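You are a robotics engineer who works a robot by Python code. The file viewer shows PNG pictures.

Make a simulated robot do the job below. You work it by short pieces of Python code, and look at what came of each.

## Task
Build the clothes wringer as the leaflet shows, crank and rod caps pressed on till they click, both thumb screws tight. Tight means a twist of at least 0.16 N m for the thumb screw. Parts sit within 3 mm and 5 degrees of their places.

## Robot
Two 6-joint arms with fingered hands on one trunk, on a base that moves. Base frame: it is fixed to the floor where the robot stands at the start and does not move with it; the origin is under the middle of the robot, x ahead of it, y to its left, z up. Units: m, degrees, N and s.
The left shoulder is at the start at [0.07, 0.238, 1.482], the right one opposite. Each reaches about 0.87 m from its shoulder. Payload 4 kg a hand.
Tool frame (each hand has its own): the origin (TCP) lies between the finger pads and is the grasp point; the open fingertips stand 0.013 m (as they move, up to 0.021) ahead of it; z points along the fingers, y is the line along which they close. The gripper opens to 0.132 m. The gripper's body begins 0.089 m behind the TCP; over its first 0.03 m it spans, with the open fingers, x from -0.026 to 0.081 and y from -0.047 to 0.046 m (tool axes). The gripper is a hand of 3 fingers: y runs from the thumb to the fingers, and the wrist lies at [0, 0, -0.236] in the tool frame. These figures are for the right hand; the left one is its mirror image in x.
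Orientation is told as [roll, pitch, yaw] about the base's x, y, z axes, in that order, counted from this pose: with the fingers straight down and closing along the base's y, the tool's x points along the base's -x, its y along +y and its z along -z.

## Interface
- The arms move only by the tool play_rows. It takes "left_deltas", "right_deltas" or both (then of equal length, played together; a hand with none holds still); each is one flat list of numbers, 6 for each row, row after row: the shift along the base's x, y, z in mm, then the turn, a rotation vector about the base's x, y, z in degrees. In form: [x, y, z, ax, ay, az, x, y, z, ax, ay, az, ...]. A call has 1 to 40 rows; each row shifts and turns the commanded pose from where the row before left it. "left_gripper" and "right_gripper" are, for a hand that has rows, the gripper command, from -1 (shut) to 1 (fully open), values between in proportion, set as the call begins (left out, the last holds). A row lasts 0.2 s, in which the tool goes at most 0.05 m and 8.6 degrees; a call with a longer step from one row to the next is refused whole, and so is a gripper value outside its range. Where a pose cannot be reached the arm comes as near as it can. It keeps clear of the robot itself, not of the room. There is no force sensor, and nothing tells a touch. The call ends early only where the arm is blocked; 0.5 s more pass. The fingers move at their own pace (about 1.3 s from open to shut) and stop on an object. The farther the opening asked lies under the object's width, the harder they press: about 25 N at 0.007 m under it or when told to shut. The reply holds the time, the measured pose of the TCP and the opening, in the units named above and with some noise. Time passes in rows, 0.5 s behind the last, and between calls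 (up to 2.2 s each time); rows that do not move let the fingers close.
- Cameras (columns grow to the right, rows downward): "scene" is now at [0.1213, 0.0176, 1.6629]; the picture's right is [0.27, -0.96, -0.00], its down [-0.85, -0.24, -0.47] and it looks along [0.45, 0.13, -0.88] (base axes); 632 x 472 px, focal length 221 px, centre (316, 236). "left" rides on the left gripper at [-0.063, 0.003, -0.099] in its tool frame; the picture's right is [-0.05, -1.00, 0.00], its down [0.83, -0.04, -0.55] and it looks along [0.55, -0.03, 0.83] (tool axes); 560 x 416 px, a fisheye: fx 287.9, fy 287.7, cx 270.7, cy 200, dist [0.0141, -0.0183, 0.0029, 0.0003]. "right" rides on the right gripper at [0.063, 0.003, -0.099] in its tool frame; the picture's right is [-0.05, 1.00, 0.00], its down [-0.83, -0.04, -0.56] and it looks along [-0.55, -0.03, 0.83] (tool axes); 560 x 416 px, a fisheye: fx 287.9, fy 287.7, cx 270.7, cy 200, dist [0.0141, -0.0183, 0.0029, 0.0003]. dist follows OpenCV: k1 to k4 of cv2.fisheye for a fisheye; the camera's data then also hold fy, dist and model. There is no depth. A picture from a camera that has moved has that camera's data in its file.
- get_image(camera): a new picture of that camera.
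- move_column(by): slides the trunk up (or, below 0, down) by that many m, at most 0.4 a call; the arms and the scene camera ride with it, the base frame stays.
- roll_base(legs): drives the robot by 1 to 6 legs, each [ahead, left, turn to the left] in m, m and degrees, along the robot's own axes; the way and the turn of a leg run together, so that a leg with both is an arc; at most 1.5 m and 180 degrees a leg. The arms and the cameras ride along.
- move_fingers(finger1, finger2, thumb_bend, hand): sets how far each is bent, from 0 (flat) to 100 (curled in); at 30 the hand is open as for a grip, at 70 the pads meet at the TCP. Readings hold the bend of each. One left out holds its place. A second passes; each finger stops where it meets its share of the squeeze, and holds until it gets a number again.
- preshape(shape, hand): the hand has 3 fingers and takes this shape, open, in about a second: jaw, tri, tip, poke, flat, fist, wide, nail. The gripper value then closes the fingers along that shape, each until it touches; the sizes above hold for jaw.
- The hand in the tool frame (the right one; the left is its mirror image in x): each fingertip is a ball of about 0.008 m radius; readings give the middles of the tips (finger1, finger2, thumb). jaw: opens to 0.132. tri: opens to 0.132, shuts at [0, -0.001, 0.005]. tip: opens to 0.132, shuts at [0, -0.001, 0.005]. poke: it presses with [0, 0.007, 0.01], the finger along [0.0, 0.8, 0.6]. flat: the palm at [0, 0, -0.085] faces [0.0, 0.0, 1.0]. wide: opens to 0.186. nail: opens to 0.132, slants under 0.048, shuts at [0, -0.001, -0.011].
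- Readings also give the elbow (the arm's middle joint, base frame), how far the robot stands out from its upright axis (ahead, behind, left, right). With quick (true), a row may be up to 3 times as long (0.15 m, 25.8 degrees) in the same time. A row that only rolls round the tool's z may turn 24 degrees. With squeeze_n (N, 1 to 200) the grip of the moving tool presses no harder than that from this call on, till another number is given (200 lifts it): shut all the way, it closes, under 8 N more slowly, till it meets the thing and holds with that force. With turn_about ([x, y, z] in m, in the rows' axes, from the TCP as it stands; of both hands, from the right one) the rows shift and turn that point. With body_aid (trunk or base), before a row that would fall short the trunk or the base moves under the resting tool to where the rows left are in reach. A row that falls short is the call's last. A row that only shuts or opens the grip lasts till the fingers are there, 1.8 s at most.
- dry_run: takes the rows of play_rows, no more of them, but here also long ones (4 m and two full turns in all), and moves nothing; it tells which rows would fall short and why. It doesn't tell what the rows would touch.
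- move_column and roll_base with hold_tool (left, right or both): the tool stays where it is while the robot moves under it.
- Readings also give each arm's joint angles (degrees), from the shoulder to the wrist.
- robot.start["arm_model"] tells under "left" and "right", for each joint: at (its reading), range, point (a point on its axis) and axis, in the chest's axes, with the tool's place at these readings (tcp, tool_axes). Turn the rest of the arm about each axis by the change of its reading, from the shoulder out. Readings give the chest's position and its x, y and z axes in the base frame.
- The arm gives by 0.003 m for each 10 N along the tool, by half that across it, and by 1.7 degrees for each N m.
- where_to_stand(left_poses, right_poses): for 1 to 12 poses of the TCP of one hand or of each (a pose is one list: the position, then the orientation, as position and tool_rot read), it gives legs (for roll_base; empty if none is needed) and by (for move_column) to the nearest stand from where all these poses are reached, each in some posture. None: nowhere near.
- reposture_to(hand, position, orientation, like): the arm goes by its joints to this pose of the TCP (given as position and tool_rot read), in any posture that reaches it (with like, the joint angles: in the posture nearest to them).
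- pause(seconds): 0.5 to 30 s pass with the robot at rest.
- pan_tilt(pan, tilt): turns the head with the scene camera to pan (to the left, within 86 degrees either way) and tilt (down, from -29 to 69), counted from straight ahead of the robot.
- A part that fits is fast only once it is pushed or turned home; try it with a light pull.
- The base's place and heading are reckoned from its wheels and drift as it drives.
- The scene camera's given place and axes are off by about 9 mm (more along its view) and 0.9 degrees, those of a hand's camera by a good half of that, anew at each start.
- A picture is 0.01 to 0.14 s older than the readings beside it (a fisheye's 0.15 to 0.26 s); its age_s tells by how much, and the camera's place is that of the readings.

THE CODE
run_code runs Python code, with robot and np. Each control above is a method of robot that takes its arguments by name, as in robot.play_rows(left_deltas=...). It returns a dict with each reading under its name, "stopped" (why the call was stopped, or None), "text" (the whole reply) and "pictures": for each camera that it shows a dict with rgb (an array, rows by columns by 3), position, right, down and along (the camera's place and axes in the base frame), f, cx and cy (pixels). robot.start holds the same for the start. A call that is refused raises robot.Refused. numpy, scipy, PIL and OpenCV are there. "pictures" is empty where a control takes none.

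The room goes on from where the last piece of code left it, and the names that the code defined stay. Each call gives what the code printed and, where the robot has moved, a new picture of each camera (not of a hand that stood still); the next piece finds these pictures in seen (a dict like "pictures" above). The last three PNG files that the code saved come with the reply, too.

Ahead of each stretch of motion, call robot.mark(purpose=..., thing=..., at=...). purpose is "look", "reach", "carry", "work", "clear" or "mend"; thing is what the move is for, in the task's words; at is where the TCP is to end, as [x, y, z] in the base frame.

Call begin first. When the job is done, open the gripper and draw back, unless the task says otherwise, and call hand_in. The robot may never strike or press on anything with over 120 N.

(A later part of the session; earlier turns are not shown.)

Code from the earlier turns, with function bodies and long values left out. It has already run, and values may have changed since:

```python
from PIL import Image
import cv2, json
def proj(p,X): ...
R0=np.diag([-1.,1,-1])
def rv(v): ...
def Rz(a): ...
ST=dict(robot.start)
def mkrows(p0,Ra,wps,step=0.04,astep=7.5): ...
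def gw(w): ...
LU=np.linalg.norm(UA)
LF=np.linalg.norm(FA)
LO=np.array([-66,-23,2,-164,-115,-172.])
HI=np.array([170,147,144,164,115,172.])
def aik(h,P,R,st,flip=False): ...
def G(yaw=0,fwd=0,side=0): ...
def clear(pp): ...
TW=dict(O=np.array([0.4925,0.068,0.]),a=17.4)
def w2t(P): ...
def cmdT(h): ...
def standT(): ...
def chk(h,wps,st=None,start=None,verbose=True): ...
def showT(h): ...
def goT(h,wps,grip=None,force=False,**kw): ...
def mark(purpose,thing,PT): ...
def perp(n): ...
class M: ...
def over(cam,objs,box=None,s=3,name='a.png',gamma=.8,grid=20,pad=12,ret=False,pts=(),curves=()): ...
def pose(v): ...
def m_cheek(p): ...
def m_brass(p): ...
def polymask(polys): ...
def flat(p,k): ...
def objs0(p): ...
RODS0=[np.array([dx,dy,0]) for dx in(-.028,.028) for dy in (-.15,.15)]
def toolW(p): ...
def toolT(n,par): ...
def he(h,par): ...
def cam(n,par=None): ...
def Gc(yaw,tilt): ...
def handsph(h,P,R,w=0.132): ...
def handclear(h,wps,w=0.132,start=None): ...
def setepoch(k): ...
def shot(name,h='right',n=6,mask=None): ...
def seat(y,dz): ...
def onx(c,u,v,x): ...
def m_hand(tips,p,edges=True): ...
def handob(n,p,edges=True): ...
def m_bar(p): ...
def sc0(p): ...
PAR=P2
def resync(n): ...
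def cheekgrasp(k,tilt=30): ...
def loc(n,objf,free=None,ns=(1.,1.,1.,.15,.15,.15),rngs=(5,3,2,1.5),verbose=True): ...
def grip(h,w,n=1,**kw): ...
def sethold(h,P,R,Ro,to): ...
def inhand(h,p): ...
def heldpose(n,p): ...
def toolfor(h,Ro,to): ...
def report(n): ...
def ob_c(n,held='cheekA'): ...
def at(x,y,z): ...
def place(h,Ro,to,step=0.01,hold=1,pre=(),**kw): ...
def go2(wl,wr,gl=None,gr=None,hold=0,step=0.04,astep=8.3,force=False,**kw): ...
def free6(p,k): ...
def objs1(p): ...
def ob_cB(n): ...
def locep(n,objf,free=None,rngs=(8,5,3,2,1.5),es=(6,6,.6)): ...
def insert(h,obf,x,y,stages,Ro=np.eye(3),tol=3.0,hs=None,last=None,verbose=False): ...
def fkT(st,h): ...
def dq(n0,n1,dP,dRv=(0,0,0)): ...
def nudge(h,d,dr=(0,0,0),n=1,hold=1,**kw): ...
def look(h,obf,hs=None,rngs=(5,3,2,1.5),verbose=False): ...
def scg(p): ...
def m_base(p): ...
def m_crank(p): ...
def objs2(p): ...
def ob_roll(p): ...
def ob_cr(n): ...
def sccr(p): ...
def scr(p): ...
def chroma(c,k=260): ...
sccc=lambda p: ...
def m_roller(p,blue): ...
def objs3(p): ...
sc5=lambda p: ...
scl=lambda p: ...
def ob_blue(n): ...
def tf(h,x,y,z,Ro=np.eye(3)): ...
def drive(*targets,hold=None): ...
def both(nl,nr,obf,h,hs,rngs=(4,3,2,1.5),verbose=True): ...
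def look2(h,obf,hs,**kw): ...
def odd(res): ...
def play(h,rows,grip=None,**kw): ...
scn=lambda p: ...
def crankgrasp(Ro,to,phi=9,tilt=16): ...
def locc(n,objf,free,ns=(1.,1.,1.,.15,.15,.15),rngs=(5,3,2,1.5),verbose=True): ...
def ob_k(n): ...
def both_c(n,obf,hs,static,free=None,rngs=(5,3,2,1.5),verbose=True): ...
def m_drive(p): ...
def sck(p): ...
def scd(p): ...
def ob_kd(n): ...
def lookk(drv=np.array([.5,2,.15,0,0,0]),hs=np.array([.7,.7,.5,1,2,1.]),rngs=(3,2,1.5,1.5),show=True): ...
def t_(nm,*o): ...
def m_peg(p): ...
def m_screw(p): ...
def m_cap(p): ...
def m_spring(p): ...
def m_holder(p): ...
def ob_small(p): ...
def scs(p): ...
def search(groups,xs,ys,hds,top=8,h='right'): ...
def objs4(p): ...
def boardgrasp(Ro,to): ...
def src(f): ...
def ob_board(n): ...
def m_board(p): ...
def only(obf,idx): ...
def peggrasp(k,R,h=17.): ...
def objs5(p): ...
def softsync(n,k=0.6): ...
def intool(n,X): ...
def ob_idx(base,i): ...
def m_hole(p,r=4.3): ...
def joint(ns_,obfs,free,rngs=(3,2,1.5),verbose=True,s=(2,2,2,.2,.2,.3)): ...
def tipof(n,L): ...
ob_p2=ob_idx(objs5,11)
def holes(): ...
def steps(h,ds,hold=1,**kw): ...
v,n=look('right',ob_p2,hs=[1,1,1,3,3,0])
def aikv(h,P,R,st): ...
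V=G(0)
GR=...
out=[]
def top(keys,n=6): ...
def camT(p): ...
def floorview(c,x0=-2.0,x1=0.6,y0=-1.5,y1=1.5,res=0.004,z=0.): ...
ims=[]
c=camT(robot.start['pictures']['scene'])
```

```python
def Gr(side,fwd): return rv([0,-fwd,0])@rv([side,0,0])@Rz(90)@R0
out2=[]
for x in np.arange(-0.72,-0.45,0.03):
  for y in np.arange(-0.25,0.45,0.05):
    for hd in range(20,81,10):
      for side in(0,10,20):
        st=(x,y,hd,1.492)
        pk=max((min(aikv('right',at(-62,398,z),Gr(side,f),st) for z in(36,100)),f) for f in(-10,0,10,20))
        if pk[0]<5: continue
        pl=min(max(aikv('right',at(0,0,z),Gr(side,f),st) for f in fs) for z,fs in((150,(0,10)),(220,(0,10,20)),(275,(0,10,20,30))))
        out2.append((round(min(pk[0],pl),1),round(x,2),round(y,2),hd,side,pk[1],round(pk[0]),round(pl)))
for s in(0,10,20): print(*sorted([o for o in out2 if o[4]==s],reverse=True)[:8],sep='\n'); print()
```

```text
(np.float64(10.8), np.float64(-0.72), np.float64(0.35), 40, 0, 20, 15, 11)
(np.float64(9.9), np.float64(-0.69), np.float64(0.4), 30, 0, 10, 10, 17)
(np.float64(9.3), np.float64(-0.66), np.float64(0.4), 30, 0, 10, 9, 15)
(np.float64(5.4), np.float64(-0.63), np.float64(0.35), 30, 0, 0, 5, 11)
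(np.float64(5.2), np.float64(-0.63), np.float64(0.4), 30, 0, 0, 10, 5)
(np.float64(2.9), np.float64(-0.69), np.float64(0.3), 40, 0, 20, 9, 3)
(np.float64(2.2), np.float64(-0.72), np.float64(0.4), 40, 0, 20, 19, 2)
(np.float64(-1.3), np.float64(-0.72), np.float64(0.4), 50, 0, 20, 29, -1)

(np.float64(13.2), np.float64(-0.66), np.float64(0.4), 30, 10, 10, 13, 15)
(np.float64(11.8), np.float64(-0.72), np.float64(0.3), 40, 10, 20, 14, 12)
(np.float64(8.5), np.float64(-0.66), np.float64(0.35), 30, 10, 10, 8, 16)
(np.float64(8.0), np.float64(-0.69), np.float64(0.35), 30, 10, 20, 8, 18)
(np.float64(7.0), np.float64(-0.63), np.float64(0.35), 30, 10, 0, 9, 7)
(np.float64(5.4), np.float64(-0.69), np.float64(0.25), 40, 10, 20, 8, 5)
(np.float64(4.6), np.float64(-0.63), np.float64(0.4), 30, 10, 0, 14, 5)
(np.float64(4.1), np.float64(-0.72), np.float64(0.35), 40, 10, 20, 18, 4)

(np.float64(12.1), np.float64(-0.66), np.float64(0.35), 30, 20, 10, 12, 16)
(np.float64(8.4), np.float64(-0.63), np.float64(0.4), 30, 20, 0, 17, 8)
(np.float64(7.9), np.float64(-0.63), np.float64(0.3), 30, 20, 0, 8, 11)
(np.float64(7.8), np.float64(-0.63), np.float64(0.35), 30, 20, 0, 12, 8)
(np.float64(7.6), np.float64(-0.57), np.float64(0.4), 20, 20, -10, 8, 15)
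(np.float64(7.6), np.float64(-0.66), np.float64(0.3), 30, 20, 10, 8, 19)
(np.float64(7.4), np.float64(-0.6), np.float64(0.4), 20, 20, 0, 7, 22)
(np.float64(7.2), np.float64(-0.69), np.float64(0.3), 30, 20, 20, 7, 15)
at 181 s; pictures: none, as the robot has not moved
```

```python
out3=[]
ZS=(1.492,1.42,1.36,1.30,1.24,1.18)
def bz(Ps,R,x,y,hd):
    b=[(min(aikv('right',P,R,(x,y,hd,z)) for P in Ps),z) for z in ZS]
    for m,z in b:
        if m>=8: return m,z
    return max(b)
for x in np.arange(-0.58,-0.43,0.02):
  for y in np.arange(-0.35,0.45,0.05):
    for hd in range(0,81,10):
        st=(x,y,hd,1.492)
        b=[]
        for side in(-10,0,10,20):
            R=Gr(side,0); pk=bz([at(256,-3,13),at(256,-3,50)],R,x,y,hd); pl=min(aikv('right',at(*p),R,st) for p in((0,0,223),(0,0,260),(80,0,262)))
            b.append((min(pk[0],pl),side,pk[1]))
        b=max(b)
        c1=bz([at(142,144,16),at(142,144,50)],V,x,y,hd); c2=bz([at(173,60,16),at(173,60,50)],V,x,y,hd)
        L=min(aikv('right',at(sx*28,150,z),V,st) for sx in(-1,1) for z in(236,258)); Rr_=min(aikv('right',at(sx*28,-150,z),V,st) for sx in(-1,1) for z in(236,258))
        out3.append((round(x,2),round(y,2),hd,b,c1,c2,L,Rr_))
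def pr(o): print(o[:3],'bar %.0f side %d z %.2f'%o[3],'c1 %.0f %.2f'%o[4],'c2 %.0f %.2f'%o[5],'L %.0f R %.0f'%o[6:])
for o in sorted(out3,key=lambda o:-min(o[3][0],o[4][0],o[5][0],max(o[6],o[7])))[:12]: pr(o)
print()
for o in sorted(out3,key=lambda o:-o[3][0])[:8]: pr(o)
```

```text
(np.float64(-0.48), np.float64(-0.3), 80) bar 13 side 0 z 1.30 c1 10 1.30 c2 16 1.36 L 11 R -16
(np.float64(-0.48), np.float64(-0.25), 80) bar 12 side -10 z 1.30 c1 15 1.36 c2 13 1.36 L 9 R -26
(np.float64(-0.44), np.float64(-0.2), 60) bar 16 side 20 z 1.36 c1 13 1.36 c2 11 1.42 L -4 R 9
(np.float64(-0.46), np.float64(-0.15), 50) bar 13 side 20 z 1.36 c1 8 1.30 c2 11 1.36 L -11 R 13
(np.float64(-0.52), np.float64(-0.2), 70) bar 10 side 10 z 1.30 c1 10 1.30 c2 16 1.36 L 8 R -19
(np.float64(-0.44), np.float64(-0.25), 60) bar 17 side 20 z 1.36 c1 8 1.30 c2 14 1.36 L -6 R 11
(np.float64(-0.44), np.float64(-0.3), 80) bar 15 side 0 z 1.36 c1 8 1.36 c2 11 1.36 L 8 R -16
(np.float64(-0.48), np.float64(-0.25), 70) bar 11 side 10 z 1.30 c1 8 1.30 c2 15 1.36 L 8 R -9
(np.float64(-0.46), np.float64(-0.25), 80) bar 10 side -10 z 1.30 c1 15 1.36 c2 18 1.42 L 8 R -26
(np.float64(-0.44), np.float64(-0.15), 50) bar 11 side 20 z 1.36 c1 7 1.36 c2 7 1.36 L -14 R 10
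(np.float64(-0.56), np.float64(0.05), 50) bar 11 side -10 z 1.18 c1 7 1.36 c2 20 1.36 L 7 R -22
(np.float64(-0.52), np.float64(-0.25), 80) bar 7 side -10 z 1.24 c1 11 1.30 c2 14 1.36 L 12 R -25

(np.float64(-0.44), np.float64(-0.3), 70) bar 21 side 20 z 1.36 c1 6 1.30 c2 14 1.36 L 4 R 14
(np.float64(-0.44), np.float64(-0.35), 70) bar 21 side 20 z 1.30 c1 -5 1.18 c2 8 1.30 L 3 R 9
(np.float64(-0.44), np.float64(-0.25), 70) bar 21 side 20 z 1.36 c1 12 1.36 c2 11 1.42 L 7 R -7
(np.float64(-0.46), np.float64(-0.25), 70) bar 20 side 20 z 1.36 c1 2 1.30 c2 11 1.36 L 7 R -8
(np.float64(-0.44), np.float64(-0.35), 80) bar 19 side 20 z 1.36 c1 -3 1.30 c2 12 1.36 L 12 R -5
(np.float64(-0.46), np.float64(-0.35), 80) bar 19 side 20 z 1.30 c1 0 1.24 c2 4 1.30 L 13 R -6
(np.float64(-0.5), np.float64(0.2), 30) bar 18 side 0 z 1.24 c1 6 1.42 c2 24 1.36 L 2 R -16
(np.float64(-0.48), np.float64(0.05), 50) bar 18 side -10 z 1.36 c1 11 1.42 c2 27 1.42 L 2 R -32
at 181 s; pictures: none, as the robot has not moved
```

```python
P,R=cmdT('right'); mark('clear','yellow peg',P+[0,0,0.06])
res=play('right',[[0]*6],gw(0.036))
goT('right',[(P+[0,0,0.028],R,0.03),(P+[-0.015,0,0.062],G(22),0.04)])
shot('p5','right'); v=loc('p5',objs5,{'peg1':[1,1,1,2,2,0],'peg2':[1,1,1,2,2,0],'brd':[.5,.5,.5,.3,.5,.2]},ns=(3,3,3,.3,.3,.5),rngs=(6,4,3,2,1.5)); over(*v,box=(0,0,560,416),s=2)
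def rollgrasp(k,R,dy=0.): Ro,to=free6(PAR,k); return to+Ro@np.array([0,dy,0])-0.002*R[:,2],R
Pg,Rg=rollgrasp('white',Gr(10,10)); mark('reach','white roller',Pg)
drive((-0.655,0.39,30))
```

```text
rows 3 min margin 22.0 at row 2 [-32.  43. 122.  35. -83. -39.] end q [-32.  43. 122.  35. -83. -39.] rod clearance 0.137 max joint step 4
right T pos [-0.0933 -0.0684  0.9802] err mm [-0.2  1.6  0.9] deg [0.1 0.4 0.3] w 0.0354 bend [59.0, 59.0, 60.0] q [-31.8, 42.4, 0.0, 122.5, 35.6, -83.8, -38.8] t 183.0
edges n:median px ['1289:0.24']
   n_p5 [ 0.79 -0.02 -1.03 -0.14 -0.29 -0.51] +- [0.1  0.11 0.14 0.02 0.03 0.01]
   peg1 [-76.6  67.4 116.7   0.    0.    0. ] +- [1. 1. 1. 2. 2. 0.]
   peg2 [-76.35 -68.09 116.68  -0.54   0.44   0.  ] +- [0.35 0.24 0.83 0.48 0.57 0.  ]
   brd [-77.13   0.27 107.23   0.04   0.05   0.02] +- [0.18 0.14 0.41 0.24 0.39 0.1 ]
[]
legs [[  0.207   0.417 -22.154]] stand [-0.6509  0.3888 29.6545  1.493 ]
left T pos [-0.48    0.8392  1.0996] err mm [0.2 0.8 0.6] deg [ 0.  -0.4 -0.2] w 0.0732 bend [48.0, 48.0, 48.0] q [-25.1, 69.1, 0.0, 129.8, 62.1, -62.8, 56.4] t 186.3
right T pos [-0.2433  0.2078  0.9796] err mm [1.4 0.4 0.3] deg [ 0.1  0.4 -0.1] w 0.0355 bend [59.0, 59.0, 60.0] q [-31.6, 42.4, 0.0, 122.3, 35.6, -83.9, -38.8] t 186.3
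at 186 s; pictures: scene, right, left, a.png
```

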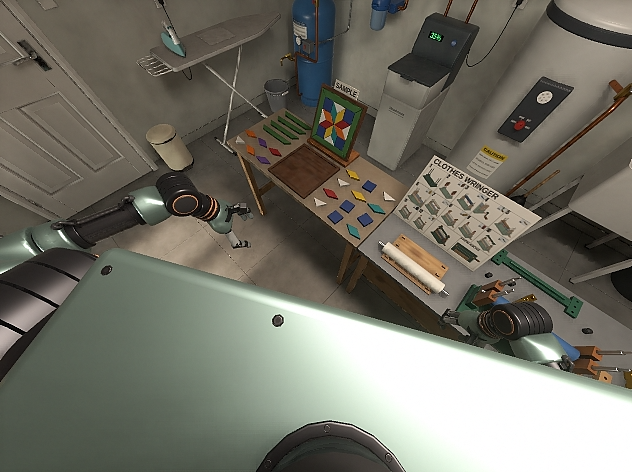

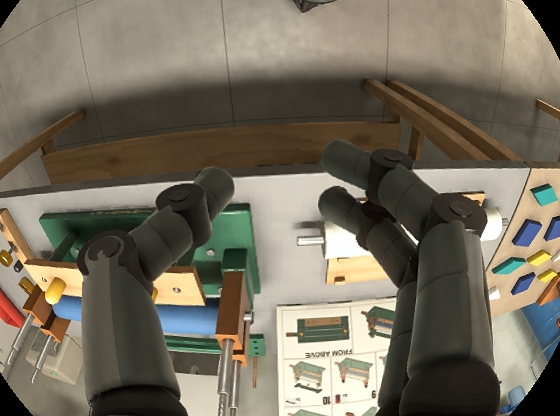

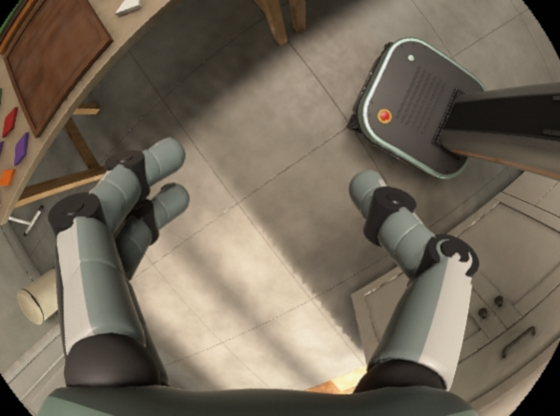

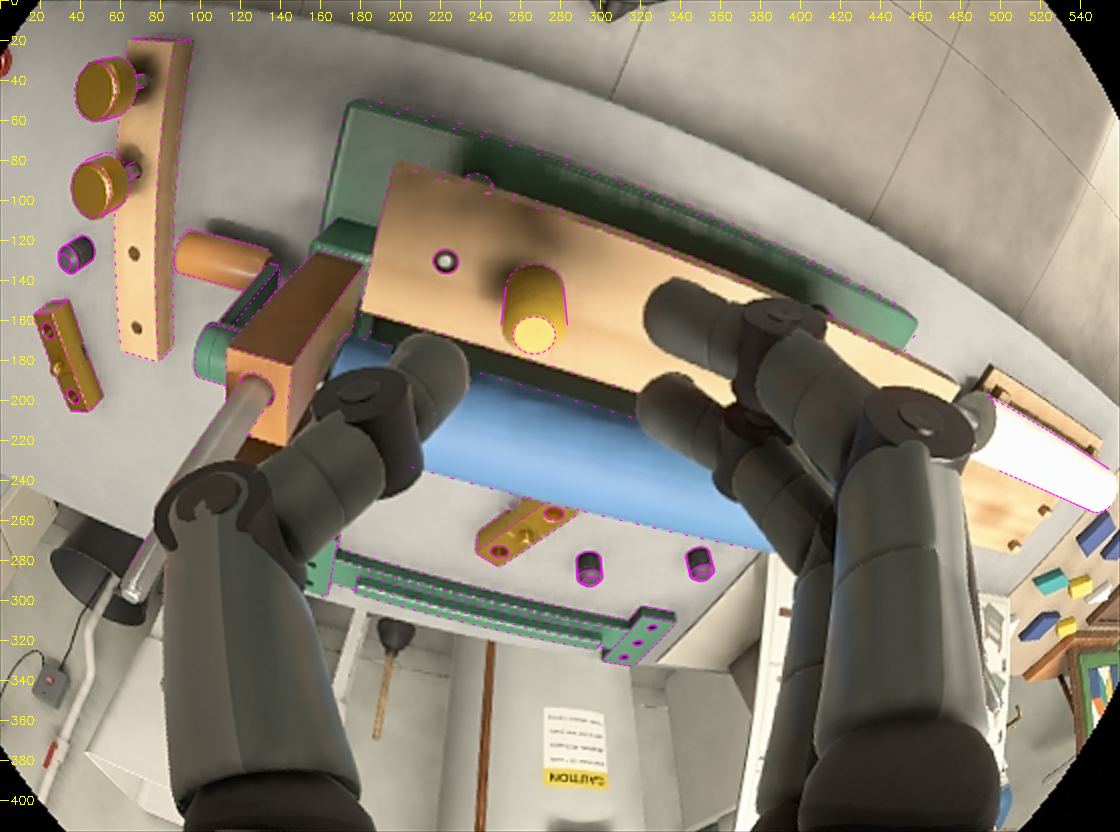

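```python
shot('w0','right'); v=locep('w0',objs5,{'white':[2,2,0,0,0,.5]},rngs=(10,7,5,3,2,1.5)); over(*v,box=(0,150,560,416),s=2.4); print(standT())
Pg,Rg=rollgrasp('white',Gr(10,10))
wps=[(at(-170,300,165),G(45,8,5)),(Pg-0.075*Rg[:,2]+[-0.015,-0.01,0],Gr(10,10)@rv([0,0,10])),(Pg-0.05*Rg[:,2],Rg,0.03)]
chk('right',wps); handclear('right',wps,0.06)
```

```text
edges n:median px ['1111:0.23']
   n_w0 [-0.02  0.02 -0.6   0.04 -0.08 -0.02] +- [0.79 0.79 0.21 0.02 0.03 0.12]
   ep7 [-0.96  1.08 -0.51] +- [0.91 0.93 0.12]
   white [-61.8  397.06  31.39   0.1    0.     0.06] +- [0.46 0.27 0.   0.   0.   0.15]
(np.float64(-0.6483743347376292), np.float64(0.3955506244349924), np.float64(29.14935776628782), 1.493)
rows 14 min margin 13.3 at row 13 [   9.    8.   70.   13.  -65. -156.] end q [   9.    8.   70.   13.  -65. -156.] rod clearance 0.176 max joint step 9
hand-rod clearance (np.float64(0.1338), 0, array([-0.077,  0.383,  0.871]))
at 186 s; pictures: a.png
```

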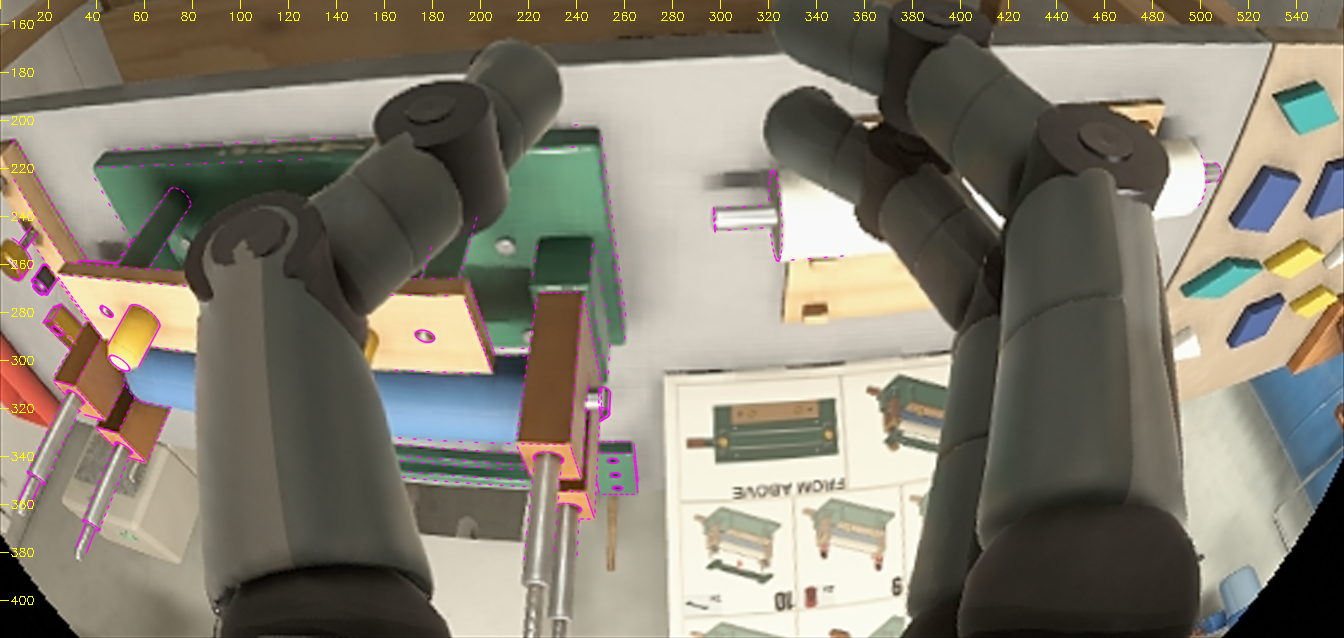

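```python
goT('right',wps,grip=gw(0.062),step=0.048,astep=8.4,hold=3)
shot('w1','right'); v=loc('w1',objs5,{'white':[1.5,1,.5,0,0,.4]},ns=(2,2,2,.2,.2,.4),rngs=(8,5,3,2,1.5)); over(*v,box=(0,0,560,416),s=2)
print(intool('w1',free6(PAR,'white')[1]))
```

```text
rows 14 min margin 13.3 at row 13 [   9.    8.   70.   13.  -65. -156.] end q [   9.    8.   70.   13.  -65. -156.] rod clearance 0.176 max joint step 9
right T pos [-0.0698  0.3883  0.863 ] err mm [ 0.9  0.3 -0.1] deg [-0.7  0.2 -0.5] w 0.0613 bend [51.0, 51.0, 52.0] q [8.4, 7.7, 0.0, 70.5, 12.3, -66.1, -155.6] t 190.2
edges n:median px ['61:0.16']
   n_w1 [-0.42  2.66 -1.36  0.13  0.01  0.15] +- [1.21 1.27 0.6  0.16 0.2  0.28]
   white [-61.57 396.39  31.47   0.1    0.    -0.07] +- [1.2  0.92 0.49 0.   0.   0.28]
[ 2.5  0.4 48.9]
at 190 s; pictures: scene, right, a.png
```

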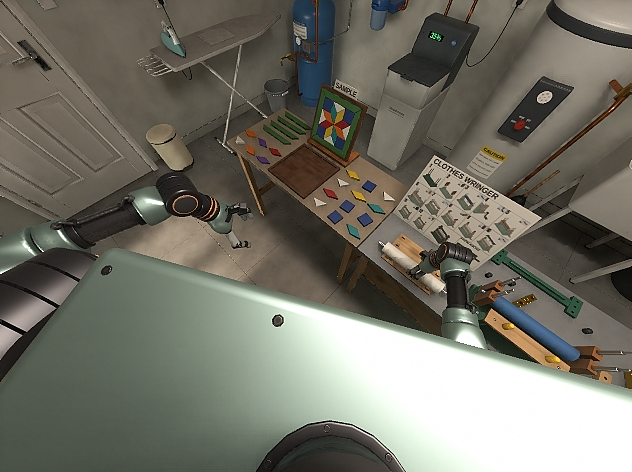

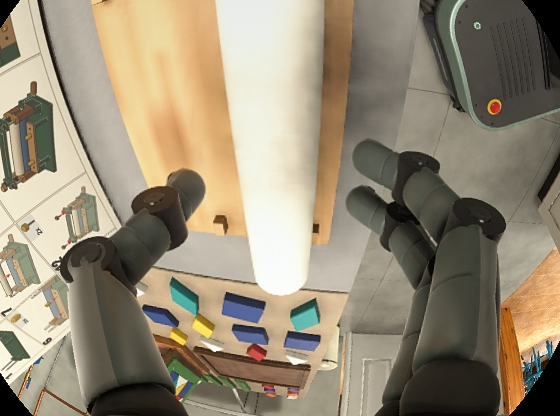

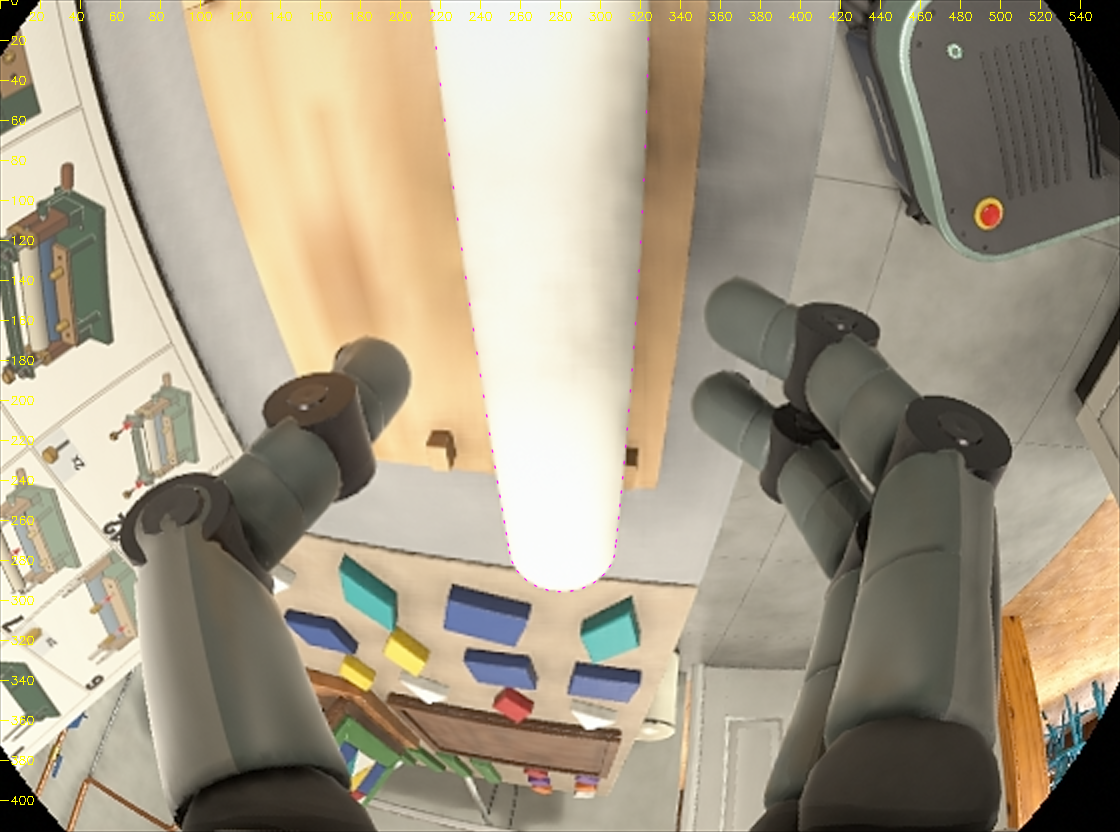

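```python
def tile(ims,w=1400):
    rows=[];cur=[];x=0
    for im in ims:
        if x+im.shape[1]>w and cur: rows.append(cur); cur=[]; x=0
        cur.append(im); x+=im.shape[1]
    rows.append(cur); out=[]
    for r_ in rows:
        H=max(i.shape[0] for i in r_); o=np.zeros((H,w,3),np.uint8); x=0
        for i in r_: o[:i.shape[0],x:x+i.shape[1]]=i[:,:w-x]; x+=i.shape[1]
        out.append(o)
    return np.vstack(out)
def sc(n,f=None): return cam(n),(f or objs5)(PAR)+[handob(n,PAR,False)]
Image.fromarray(tile([over(*sc('w0'),box=(290,205,350,270),s=8,ret=True,gamma=1.5),over(*sc('w0'),box=(480,195,525,250),s=8,ret=True,gamma=1.5),over(*sc('w1'),box=(245,260,315,305),s=8,ret=True,gamma=1.5),over(*sc('i39'),box=(430,130,510,195),s=7,ret=True,gamma=1.5),over(*sc('b4'),box=(150,260,300,390),s=4,ret=True,gamma=1.2)])).save('a.png')
```

```text
at 190 s; pictures: a.png
```

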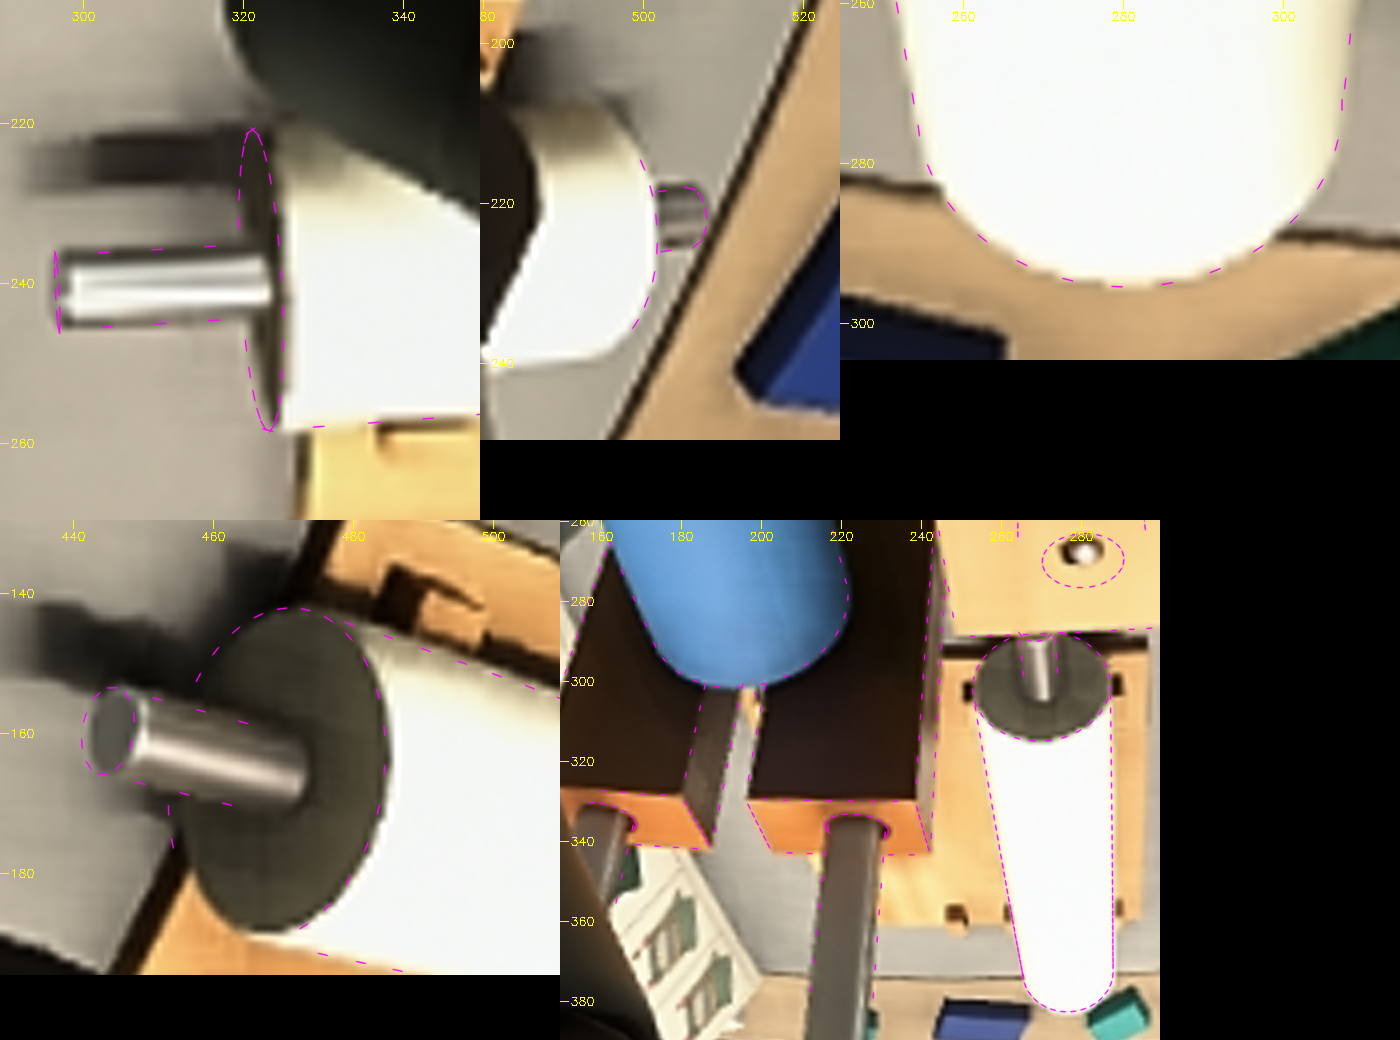

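```python
PAR['wroll']=np.array([23.6,134.7,5.8,166.5]); PAR['white'][1]=397.5
def m_white(p):
    R_r,Lb,rs,Ls=p['wroll']; m=M(); m.Cyl((0,-Lb,0),(0,Lb,0),R_r,30,(40,40)); m.Cyl((0,Lb,0),(0,Ls,0),rs,3,(0,10)); m.Cyl((0,-Ls,0),(0,-Lb,0),rs,3,(10,0)); return m
def objs6(p):
    o=objs5(p); o[8]=(m_white(p),*free6(p,'white')); return o
def noP(idx): return only(objs6,[i for i in range(21) if i not in idx])
def wo(idx): return lambda p:[o for i,o in enumerate(objs6(p)) if i not in idx]
scs=joint(['w0','i39','b4','w1'],[objs6,wo([10,11]),wo([10,11]),objs6],{'white':[1,1.5,.5,0,0,.3],'wroll':[.4,.5,0,.7]},s=(1.2,1.2,1.,.15,.15,.3),rngs=(3,2,1.5))
print(intool('w1',free6(PAR,'white')[1]))
```

```text
edges n:median px ['1124:0.24', '772:0.21', '802:0.22', '67:0.14']
   n_w0 [-0.08 -0.01 -0.6   0.04 -0.08 -0.01] +- [0.21 0.13 0.21 0.02 0.03 0.03]
   n_i39 [-0.29 -0.54  0.09  0.01 -0.   -0.04] +- [0.05 0.13 0.1  0.03 0.02 0.02]
   n_b4 [ 0.46 -0.67 -1.19  0.06 -0.11 -0.05] +- [0.05 0.09 0.12 0.04 0.02 0.02]
   n_w1 [-1.34  0.6   0.34  0.06  0.02  0.19] +- [0.22 0.92 0.47 0.13 0.15 0.08]
   white [-62.18 396.94  31.08   0.1    0.    -0.02] +- [0.16 0.35 0.27 0.   0.   0.06]
   wroll [ 23.93 134.57   5.8  166.14] +- [0.08 0.27 0.   0.37]
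[ 0.2  0.5 51.4]
at 190 s; pictures: none, as the robot has not moved
```

```python
softsync('w1',0.6)
Pg,Rg=rollgrasp('white',Gr(10,10))
goT('right',[(Pg-0.018*Rg[:,2],Rg,0.034),(Pg,Rg,0.018)],hold=2)
shot('w2','right'); v=loc('w2',objs6,ns=(1.2,1.2,1.,.15,.15,.3),rngs=(6,4,3,2,1.5)); over(*v,box=(0,0,560,416),s=2)
print(intool('w2',free6(PAR,'white')[1]))
```

```text
softsync [ 0.3  0.7 -0.6] [-0.59  0.04 -0.21]
rows 2 min margin 11.6 at row 1 [  15.    7.   51.   13.  -54. -159.] end q [  15.    7.   51.   13.  -54. -159.] rod clearance 0.170 max joint step 8
right T pos [-0.0624  0.3965  0.8143] err mm [ 0.1 -0.1  0.1] deg [0.1 0.4 0.2] w 0.0614 bend [51.0, 51.0, 52.0] q [14.7, 6.4, 0.0, 52.7, 13.1, -54.7, -159.4] t 191.3
edges n:median px ['64:0.16']
   n_w2 [-0.12  0.26 -0.46  0.04  0.    0.09] +- [0.07 0.91 0.18 0.1  0.15 0.06]
[-0.  -0.3  1.2]
at 191 s; pictures: scene, right, a.png
```

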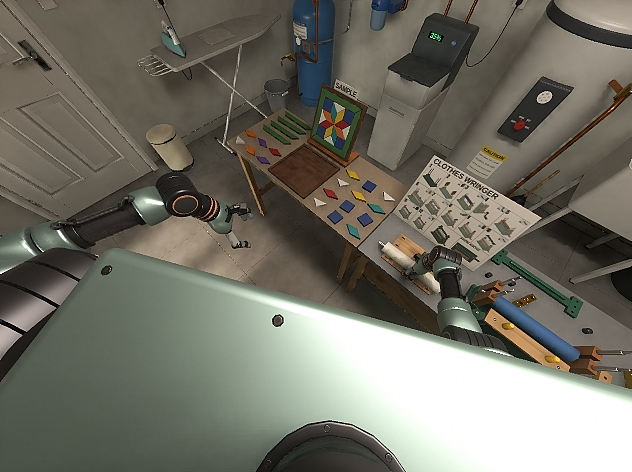

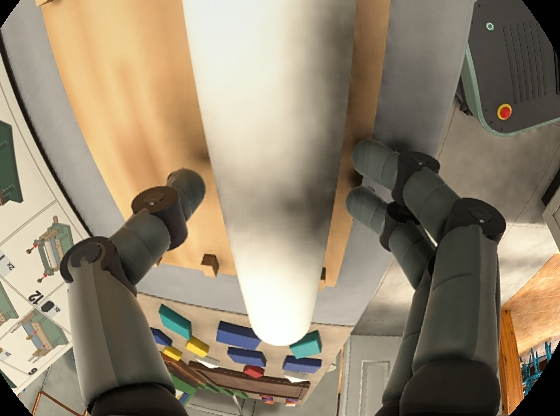

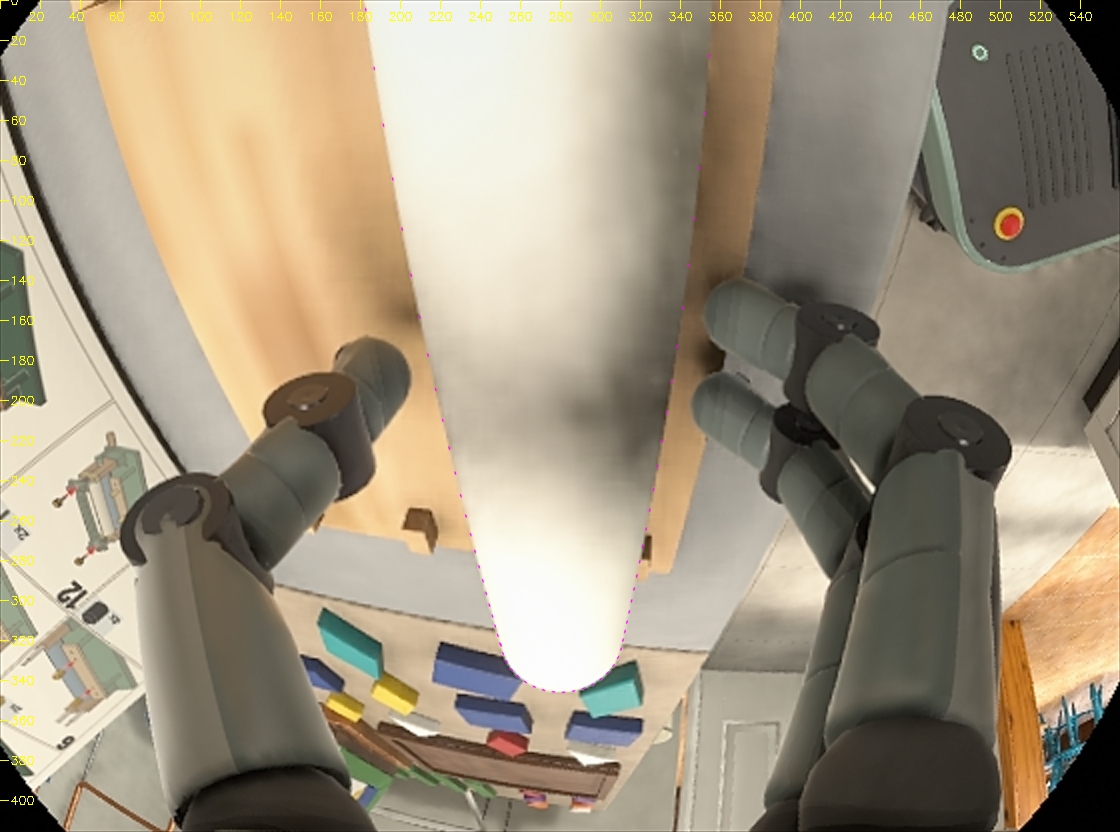

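```python
res=play('right',[[0]*6]*2,-1,squeeze_n=25); showT('right'); print(ST['right_fingertips'])
sethold('right',*toolT('w2',PAR),*free6(PAR,'white')); ob_w=ob_idx(objs6,8)
mark('carry','white roller',tf('right',0,0,146)[0])
P,R=cmdT('right')
goT('right',[(P+[0,0,0.015],R,0.015),(P+[0,-0.003,0.06],R,0.025)],hold=1); print(ST['right_fingertips'])
v,n=look('right',ob_w,hs=[2,1,2,3,0,2]); over(*v,box=(0,0,560,416),s=2)
def Ry(a): return rv([0,-a,0])
A=[tf('right',-62,375,170,Ry(3)),tf('right',-50,335,240,Ry(8)),tf('right',-35,280,275,Ry(10)),tf('right',-15,150,280,Ry(10)),tf('right',0,40,280,Ry(10)),tf('right',0,0,262,Ry(8)),tf('right',0,0,230,Ry(4)),tf('right',0,0,183,Ry(0))]
B=[tf('right',-72,360,160,Ry(3)),tf('right',-85,290,205,Ry(8)),tf('right',-85,150,228,Ry(12)),tf('right',-75,40,252,Ry(15)),tf('right',-40,0,260,Ry(12)),tf('right',0,0,250,Ry(8)),tf('right',0,0,225,Ry(4)),tf('right',0,0,183,Ry(0))]
for w in(A,B): chk('right',w); handclear('right',w,0.05)
```

```text
right T pos [-0.0621  0.3973  0.8135] err mm [ 0.4  0.7 -0.7] deg [0.  0.4 0.2] w 0.0427 bend [58.0, 58.0, 57.0] q [14.8, 6.4, 0.0, 52.5, 13.2, -54.6, -159.5] t 193.1
[[0.0121, 0.0294, 0.0052], [-0.0114, 0.0282, 0.0051], [-0.0003, -0.0294, 0.0043]]
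rows 3 min margin 11.9 at row 0 [  14.    7.   57.   13.  -57. -158.] end q [  10.    8.   70.   13.  -67. -156.] rod clearance 0.172 max joint step 7
right T pos [-0.0619  0.3916  0.8757] err mm [ 0.6 -2.   1.5] deg [0.  0.4 0.2] w 0.0423 bend [57.0, 57.0, 57.0] q [9.0, 8.3, 0.0, 72.3, 13.5, -68.3, -156.0] t 194.4
[[0.0121, 0.0294, 0.0052], [-0.0114, 0.0282, 0.0051], [0.0, -0.029, 0.0035]]
held at mm [-61.18 391.8   93.22] rot [ 0.18  0.09 -0.19]
    i46 slip [-0.3 -0.2 -0.1  0.3  0.  -0.1] tool-cmd [ 1.2 -1.8  1.4]
rows 20 min margin -7.9 at row 17 [ -21.   71.   70.   90.  -49. -180.] end q [ -4.  58.  56.  76. -60. 173.] rod clearance -1.000 max joint step 357
hand-rod clearance (np.float64(0.017), 5, array([-0.018,  0.164,  1.062]))
rows 19 min margin -10.3 at row 11 None end q [ -4.  58.  56.  76. -60. 173.] rod clearance -1.000 max joint step 20
hand-rod clearance (np.float64(0.008), 11, array([-0.085,  0.15 ,  1.01 ]))
at 194 s; pictures: scene, right, a.png
```

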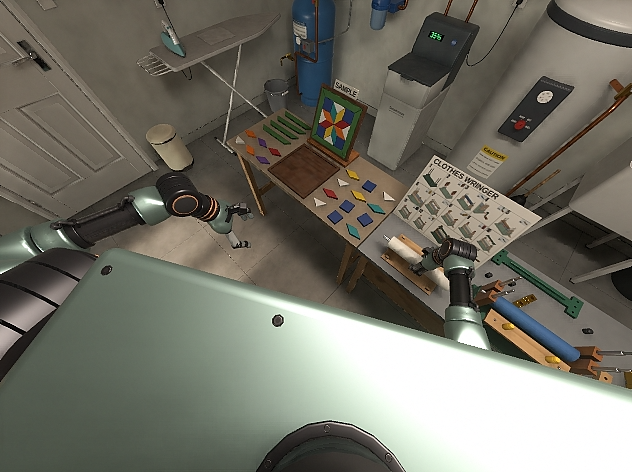

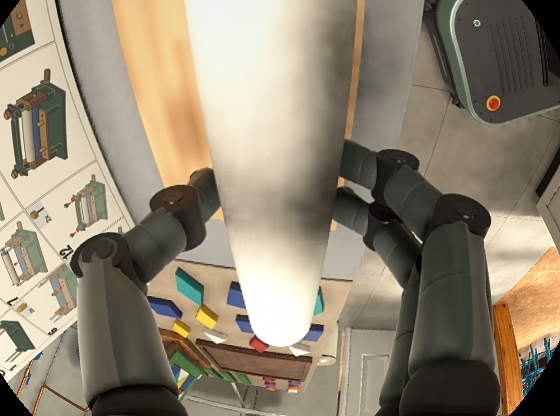

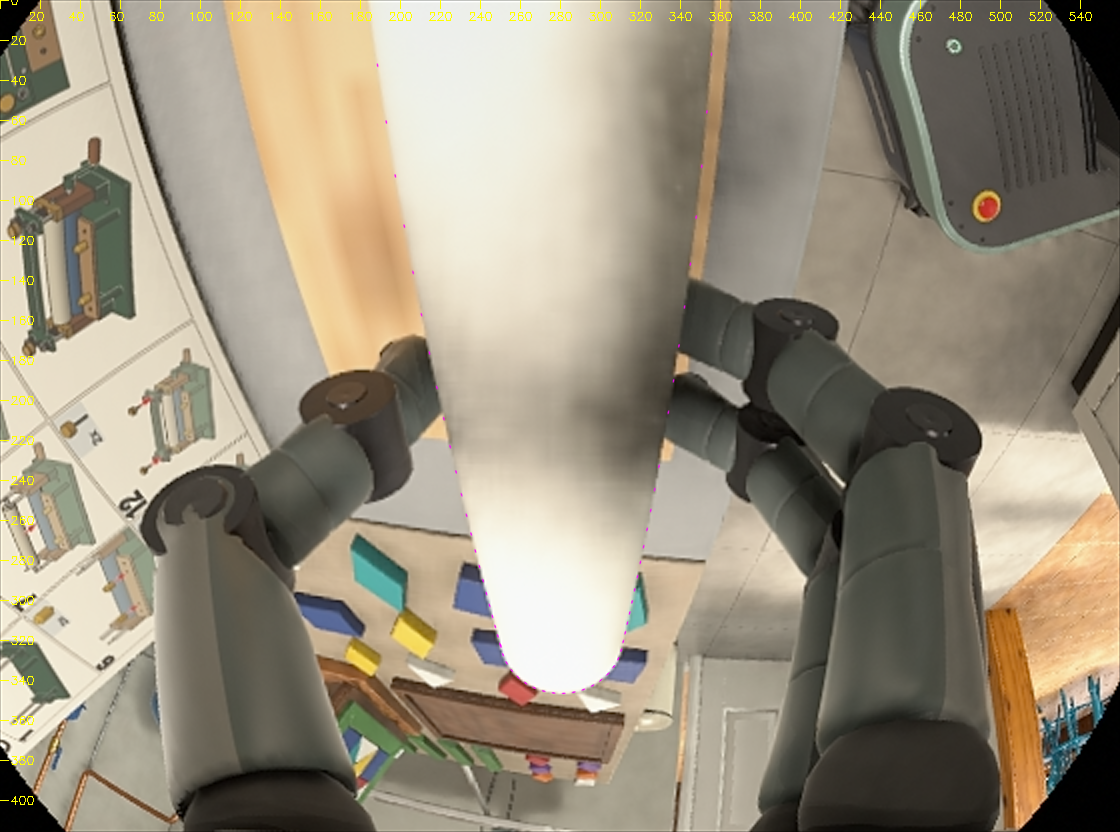

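```python
def mg(P,R,st,q7=True):
    q,m,pp=aik('right',P,R,st)
    if q is None: return m
    if not q7: m=min((q[:5]-LO[:5]).min(),(HI[:5]-q[:5]).min(),q[2]-22,80-q[1],abs(q[4])-10)
    return min(m,clear(pp)*300)
res4=[]
for x in np.arange(-0.68,-0.53,0.02):
  for y in np.arange(-0.26,0.08,0.02):
    for hd in range(34,62,3):
        st=(x,y,hd,1.493); r_={}
        r_['sL']=min(mg(at(0,150,z),V,st,0) for z in(203,255)); r_['sR']=min(mg(at(0,-150,z),V,st,0) for z in(203,255))
        if min(r_.values())<4: continue
        r_['w']=min(max(mg(*tf('right',0,0,z,Ry(a)),st) for a in(-10,0,10)) for z in(146,200,280))
        for k,y0 in(('brassR',-150),('brassL',150)):
            b=[]
            for t in(0,8,15):
                pl=min(mg(at(0,y0,z),Gc(0,t),st) for z in(180,262))
                pk=[(min(mg(at(*PAR[k][:2],z),Gc(PAR[k][2],t),(x,y,hd,zz)) for z in(22,60)),zz) for zz in(1.493,1.43,1.37)]
                pk=next((p for p in pk if p[0]>=7),max(pk)); b.append((min(pl,pk[0],8)+pk[1]*10,min(pl,pk[0]),t,pk[1]))
            r_[k]=max(b)[1:]
        r_['s1']=min(mg(at(-97,-451,z),V,st,0) for z in(33,70)); r_['s2']=min(mg(at(-70,-498,z),V,st,0) for z in(33,70))
        r_['scrL']=min(mg(at(0,150,z),V,st,0) for z in(260,300)); r_['scrR']=min(mg(at(0,-150,z),V,st,0) for z in(260,300))
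        res4.append((round(x,2),round(y,2),hd,r_))
def val(r_,keys): return min((r_[k][0] if isinstance(r_[k],tuple) else r_[k]) for k in keys)
K=['sL','sR','w','brassR','brassL','s1','s2']
for o in sorted(res4,key=lambda o:-val(o[3],K))[:14]: print(*o[:3],{k:(np.round(v,2).tolist() if isinstance(v,tuple) else round(v)) for k,v in o[3].items()})
```

```text
-0.58 -0.1 49 {'sL': 9, 'sR': 13, 'w': 26, 'brassR': [10.49, 0.0, 1.37], 'brassL': [8.71, 0.0, 1.37], 's1': 10, 's2': 15, 'scrL': 5, 'scrR': -3}
-0.62 -0.12 52 {'sL': 14, 'sR': 14, 'w': 29, 'brassR': [11.8, 0.0, 1.37], 'brassL': [8.35, 15.0, 1.37], 's1': 14, 's2': 19, 'scrL': 10, 'scrR': -1}
-0.6 -0.1 49 {'sL': 11, 'sR': 16, 'w': 27, 'brassR': [8.99, 8.0, 1.43], 'brassL': [7.99, 8.0, 1.37], 's1': 14, 's2': 20, 'scrL': 7, 'scrR': -7}
-0.6 -0.12 52 {'sL': 13, 'sR': 11, 'w': 28, 'brassR': [7.94, 0.0, 1.37], 'brassL': [9.87, 8.0, 1.37], 's1': 11, 's2': 16, 'scrL': 8, 'scrR': -3}
-0.6 -0.16 55 {'sL': 13, 'sR': 15, 'w': 26, 'brassR': [10.0, 15.0, 1.43], 'brassL': [7.89, 15.0, 1.37], 's1': 9, 's2': 12, 'scrL': 10, 'scrR': -2}
-0.62 -0.1 49 {'sL': 12, 'sR': 19, 'w': 29, 'brassR': [7.85, 15.0, 1.43], 'brassL': [7.29, 15.0, 1.37], 's1': 18, 's2': 14, 'scrL': 9, 'scrR': 5}
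-0.58 -0.18 55 {'sL': 10, 'sR': 21, 'w': 23, 'brassR': [12.2, 15.0, 1.49], 'brassL': [7.23, 8.0, 1.37], 's1': 7, 's2': 9, 'scrL': 10, 'scrR': 7}
-0.58 -0.04 43 {'sL': 7, 'sR': 15, 'w': 27, 'brassR': [12.51, 0.0, 1.37], 'brassL': [7.2, 0.0, 1.37], 's1': 18, 's2': 9, 'scrL': 3, 'scrR': -2}
-0.6 -0.06 46 {'sL': 11, 'sR': 13, 'w': 29, 'brassR': [10.77, 0.0, 1.37], 'brassL': [7.92, 8.0, 1.37], 's1': 18, 's2': 7, 'scrL': 5, 'scrR': -2}
-0.56 -0.1 49 {'sL': 8, 'sR': 10, 'w': 25, 'brassR': [6.78, 0.0, 1.43], 'brassL': [7.42, 0.0, 1.37], 's1': 7, 's2': 11, 'scrL': 4, 'scrR': -4}
-0.58 -0.14 52 {'sL': 9, 'sR': 17, 'w': 24, 'brassR': [14.79, 0.0, 1.43], 'brassL': [6.66, 8.0, 1.37], 's1': 8, 's2': 11, 'scrL': 8, 'scrR': -5}
-0.58 -0.08 46 {'sL': 7, 'sR': 18, 'w': 26, 'brassR': [11.97, 8.0, 1.43], 'brassL': [6.58, 0.0, 1.37], 's1': 14, 's2': 20, 'scrL': 5, 'scrR': -1}
-0.6 -0.18 55 {'sL': 11, 'sR': 22, 'w': 25, 'brassR': [19.98, 15.0, 1.43], 'brassL': [6.33, 15.0, 1.37], 's1': 10, 's2': 12, 'scrL': 12, 'scrR': 10}
-0.56 -0.16 52 {'sL': 6, 'sR': 24, 'w': 22, 'brassR': [18.53, 15.0, 1.49], 'brassL': [6.31, 0.0, 1.37], 's1': 7, 's2': 8, 'scrL': 6, 'scrR': 11}
at 194 s; pictures: none, as the robot has not moved
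```

```python
res5=[]
for x in np.arange(-0.64,-0.53,0.02):
  for y in np.arange(-0.26,0.0,0.02):
    for hd in range(42,64,2):
      for zz in(1.37,1.41,1.45,1.493):
        st=(x,y,hd,zz); r_={}
        r_['sL']=min(mg(at(0,150,z),V,st,0) for z in(203,250)); r_['sR']=min(mg(at(0,-150,z),V,st,0) for z in(203,250))
        if min(r_.values())<3: continue
        for k,y0 in(('brassR',-150),('brassL',150)):
            b=[]
            for t in(0,8,15,20):
                pl=min(mg(at(0,y0,z),Gc(0,t),st) for z in(180,262)); pk=min(mg(at(*PAR[k][:2],z),Gc(PAR[k][2],t),st) for z in(22,60)); b.append((min(pl,pk),t))
            r_[k]=max(b)
        r_['s1']=min(mg(at(-97,-451,z),V,st,0) for z in(33,70)); r_['s2']=min(mg(at(-70,-498,z),V,st,0) for z in(33,70))
        res5.append((round(x,2),round(y,2),hd,zz,r_))
K=['sL','sR','brassR','brassL','s1','s2']
for o in sorted(res5,key=lambda o:-val(o[4],K))[:14]: print(*o[:4],{k:(np.round(v,1).tolist() if isinstance(v,tuple) else round(v)) for k,v in o[4].items()})
```

```text
-0.6 -0.08 44 1.41 {'sL': 3, 'sR': 10, 'brassR': [-1.9, 8.0], 'brassL': [-2.0, 20.0], 's1': -3, 's2': -1}
-0.58 -0.06 44 1.45 {'sL': 6, 'sR': 5, 'brassR': [-3.3, 8.0], 'brassL': [-3.4, 20.0], 's1': 0, 's2': 7}
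-0.6 -0.1 46 1.41 {'sL': 4, 'sR': 9, 'brassR': [-2.1, 8.0], 'brassL': [-2.1, 20.0], 's1': -4, 's2': -2}
-0.58 -0.08 46 1.45 {'sL': 6, 'sR': 4, 'brassR': [-3.4, 8.0], 'brassL': [-4.2, 20.0], 's1': -3, 's2': 3}
-0.6 -0.12 48 1.41 {'sL': 5, 'sR': 8, 'brassR': [3.1, 0.0], 'brassL': [-3.2, 20.0], 's1': -4, 's2': -2}
-0.6 -0.14 50 1.41 {'sL': 6, 'sR': 7, 'brassR': [1.9, 0.0], 'brassL': [-4.4, 20.0], 's1': -5, 's2': -3}
-0.58 -0.12 46 1.41 {'sL': 4, 'sR': 16, 'brassR': [13.4, 0.0], 'brassL': [-2.9, 15.0], 's1': -5, 's2': -3}
-0.6 -0.08 42 1.41 {'sL': 4, 'sR': 18, 'brassR': [12.0, 8.0], 'brassL': [-4.8, 20.0], 's1': -3, 's2': -1}
-0.58 -0.14 48 1.41 {'sL': 5, 'sR': 16, 'brassR': [13.1, 0.0], 'brassL': [-3.0, 15.0], 's1': -5, 's2': -4}
-0.62 -0.06 44 1.41 {'sL': 3, 'sR': 4, 'brassR': [-4.3, 8.0], 'brassL': [-4.9, 20.0], 's1': -2, 's2': -2}
-0.6 -0.1 44 1.41 {'sL': 5, 'sR': 19, 'brassR': [11.7, 8.0], 'brassL': [-5.0, 20.0], 's1': -4, 's2': -2}
-0.58 -0.04 42 1.45 {'sL': 5, 'sR': 6, 'brassR': [-5.0, 15.0], 'brassL': [-3.1, 20.0], 's1': 3, 's2': 12}
-0.58 -0.16 50 1.41 {'sL': 6, 'sR': 16, 'brassR': [13.0, 0.0], 'brassL': [-3.1, 20.0], 's1': -5, 's2': -4}
-0.56 -0.1 46 1.45 {'sL': 4, 'sR': 13, 'brassR': [4.9, 0.0], 'brassL': [-3.6, 15.0], 's1': -5, 's2': -2}
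at 194 s; pictures: none, as the robot has not moved
```

```python
def ride(P,R,s_from,s_to):
    a=s_to[2]-s_from[2]; return Rz(a)@(P-[s_from[0],s_from[1],0])+[s_to[0],s_to[1],0],Rz(a)@R
S=(-0.59,-0.18,55,1.493)
for a in(-10,-5,0,5,10): print(a,[round(mg(*tf('right',0,0,z,Ry(a)),S),1) for z in(146,200,285)],np.round(aik('right',*tf('right',0,0,146,Ry(a)),S)[0]))
Pe,Re=ride(*tf('right',0,0,288,Ry(0)),S,standT())
wps=[tf('right',-62,380,170,Rz(-6)),tf('right',-52,345,245,Rz(-17)),(Pe,Re)]
chk('right',wps); handclear('right',wps,0.05); print(Pe)
def objclear(h,wps,pts,rad,start=None):
    p,R=cmdT(h) if start is None else start; rows,_,_=mkrows(p,R,wps,0.015,4); best=(9,); Rh,th=inhand(h,PAR)
    for r_ in rows:
        p=p+np.array(r_[:3])/1000; R=rv(r_[3:])@R
        for c,ra in zip(pts,rad):
            c=p+R@(th+Rh@np.array(c)/1000)
            for ro in RODS0:
                d=np.linalg.norm(c-[ro[0],ro[1],np.clip(c[2],.8,1.015)])-ra/1000-.006
                if d<best[0]: best=(round(d,4),np.round(p,3))
    print('part-rod clearance',best)
ys=np.arange(-165,166,15); objclear('right',wps,[(0,y,0) for y in ys],[24 if abs(y)<140 else 6 for y in ys])
```

```text
-10 [np.float64(28.2), np.float64(27.8), np.float64(16.7)] [   9.   23.   76.   30.  -79. -132.]
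-5 [np.float64(26.9), np.float64(29.8), np.float64(18.2)] [   6.   22.   81.   24.  -77. -130.]
0 [np.float64(25.4), np.float64(28.8), np.float64(19.6)] [   4.   20.   84.   19.  -75. -128.]
5 [np.float64(23.5), np.float64(26.8), np.float64(21.1)] [   2.   19.   87.   12.  -72. -127.]
10 [np.float64(21.4), np.float64(24.5), np.float64(23.0)] [  -1.   16.   89.    6.  -69. -125.]
rows 7 min margin 14.7 at row 0 [   8.   10.   80.   13.  -74. -151.] end q [   6.   30.  105.   28.  -96. -119.] rod clearance 0.195 max joint step 8
hand-rod clearance (np.float64(0.1289), 0, array([-0.059,  0.368,  0.977]))
[-0.0391  0.3004  1.0704]
part-rod clearance (np.float64(0.058), array([-0.047,  0.327,  1.045]))
at 194 s; pictures: none, as the robot has not moved
```

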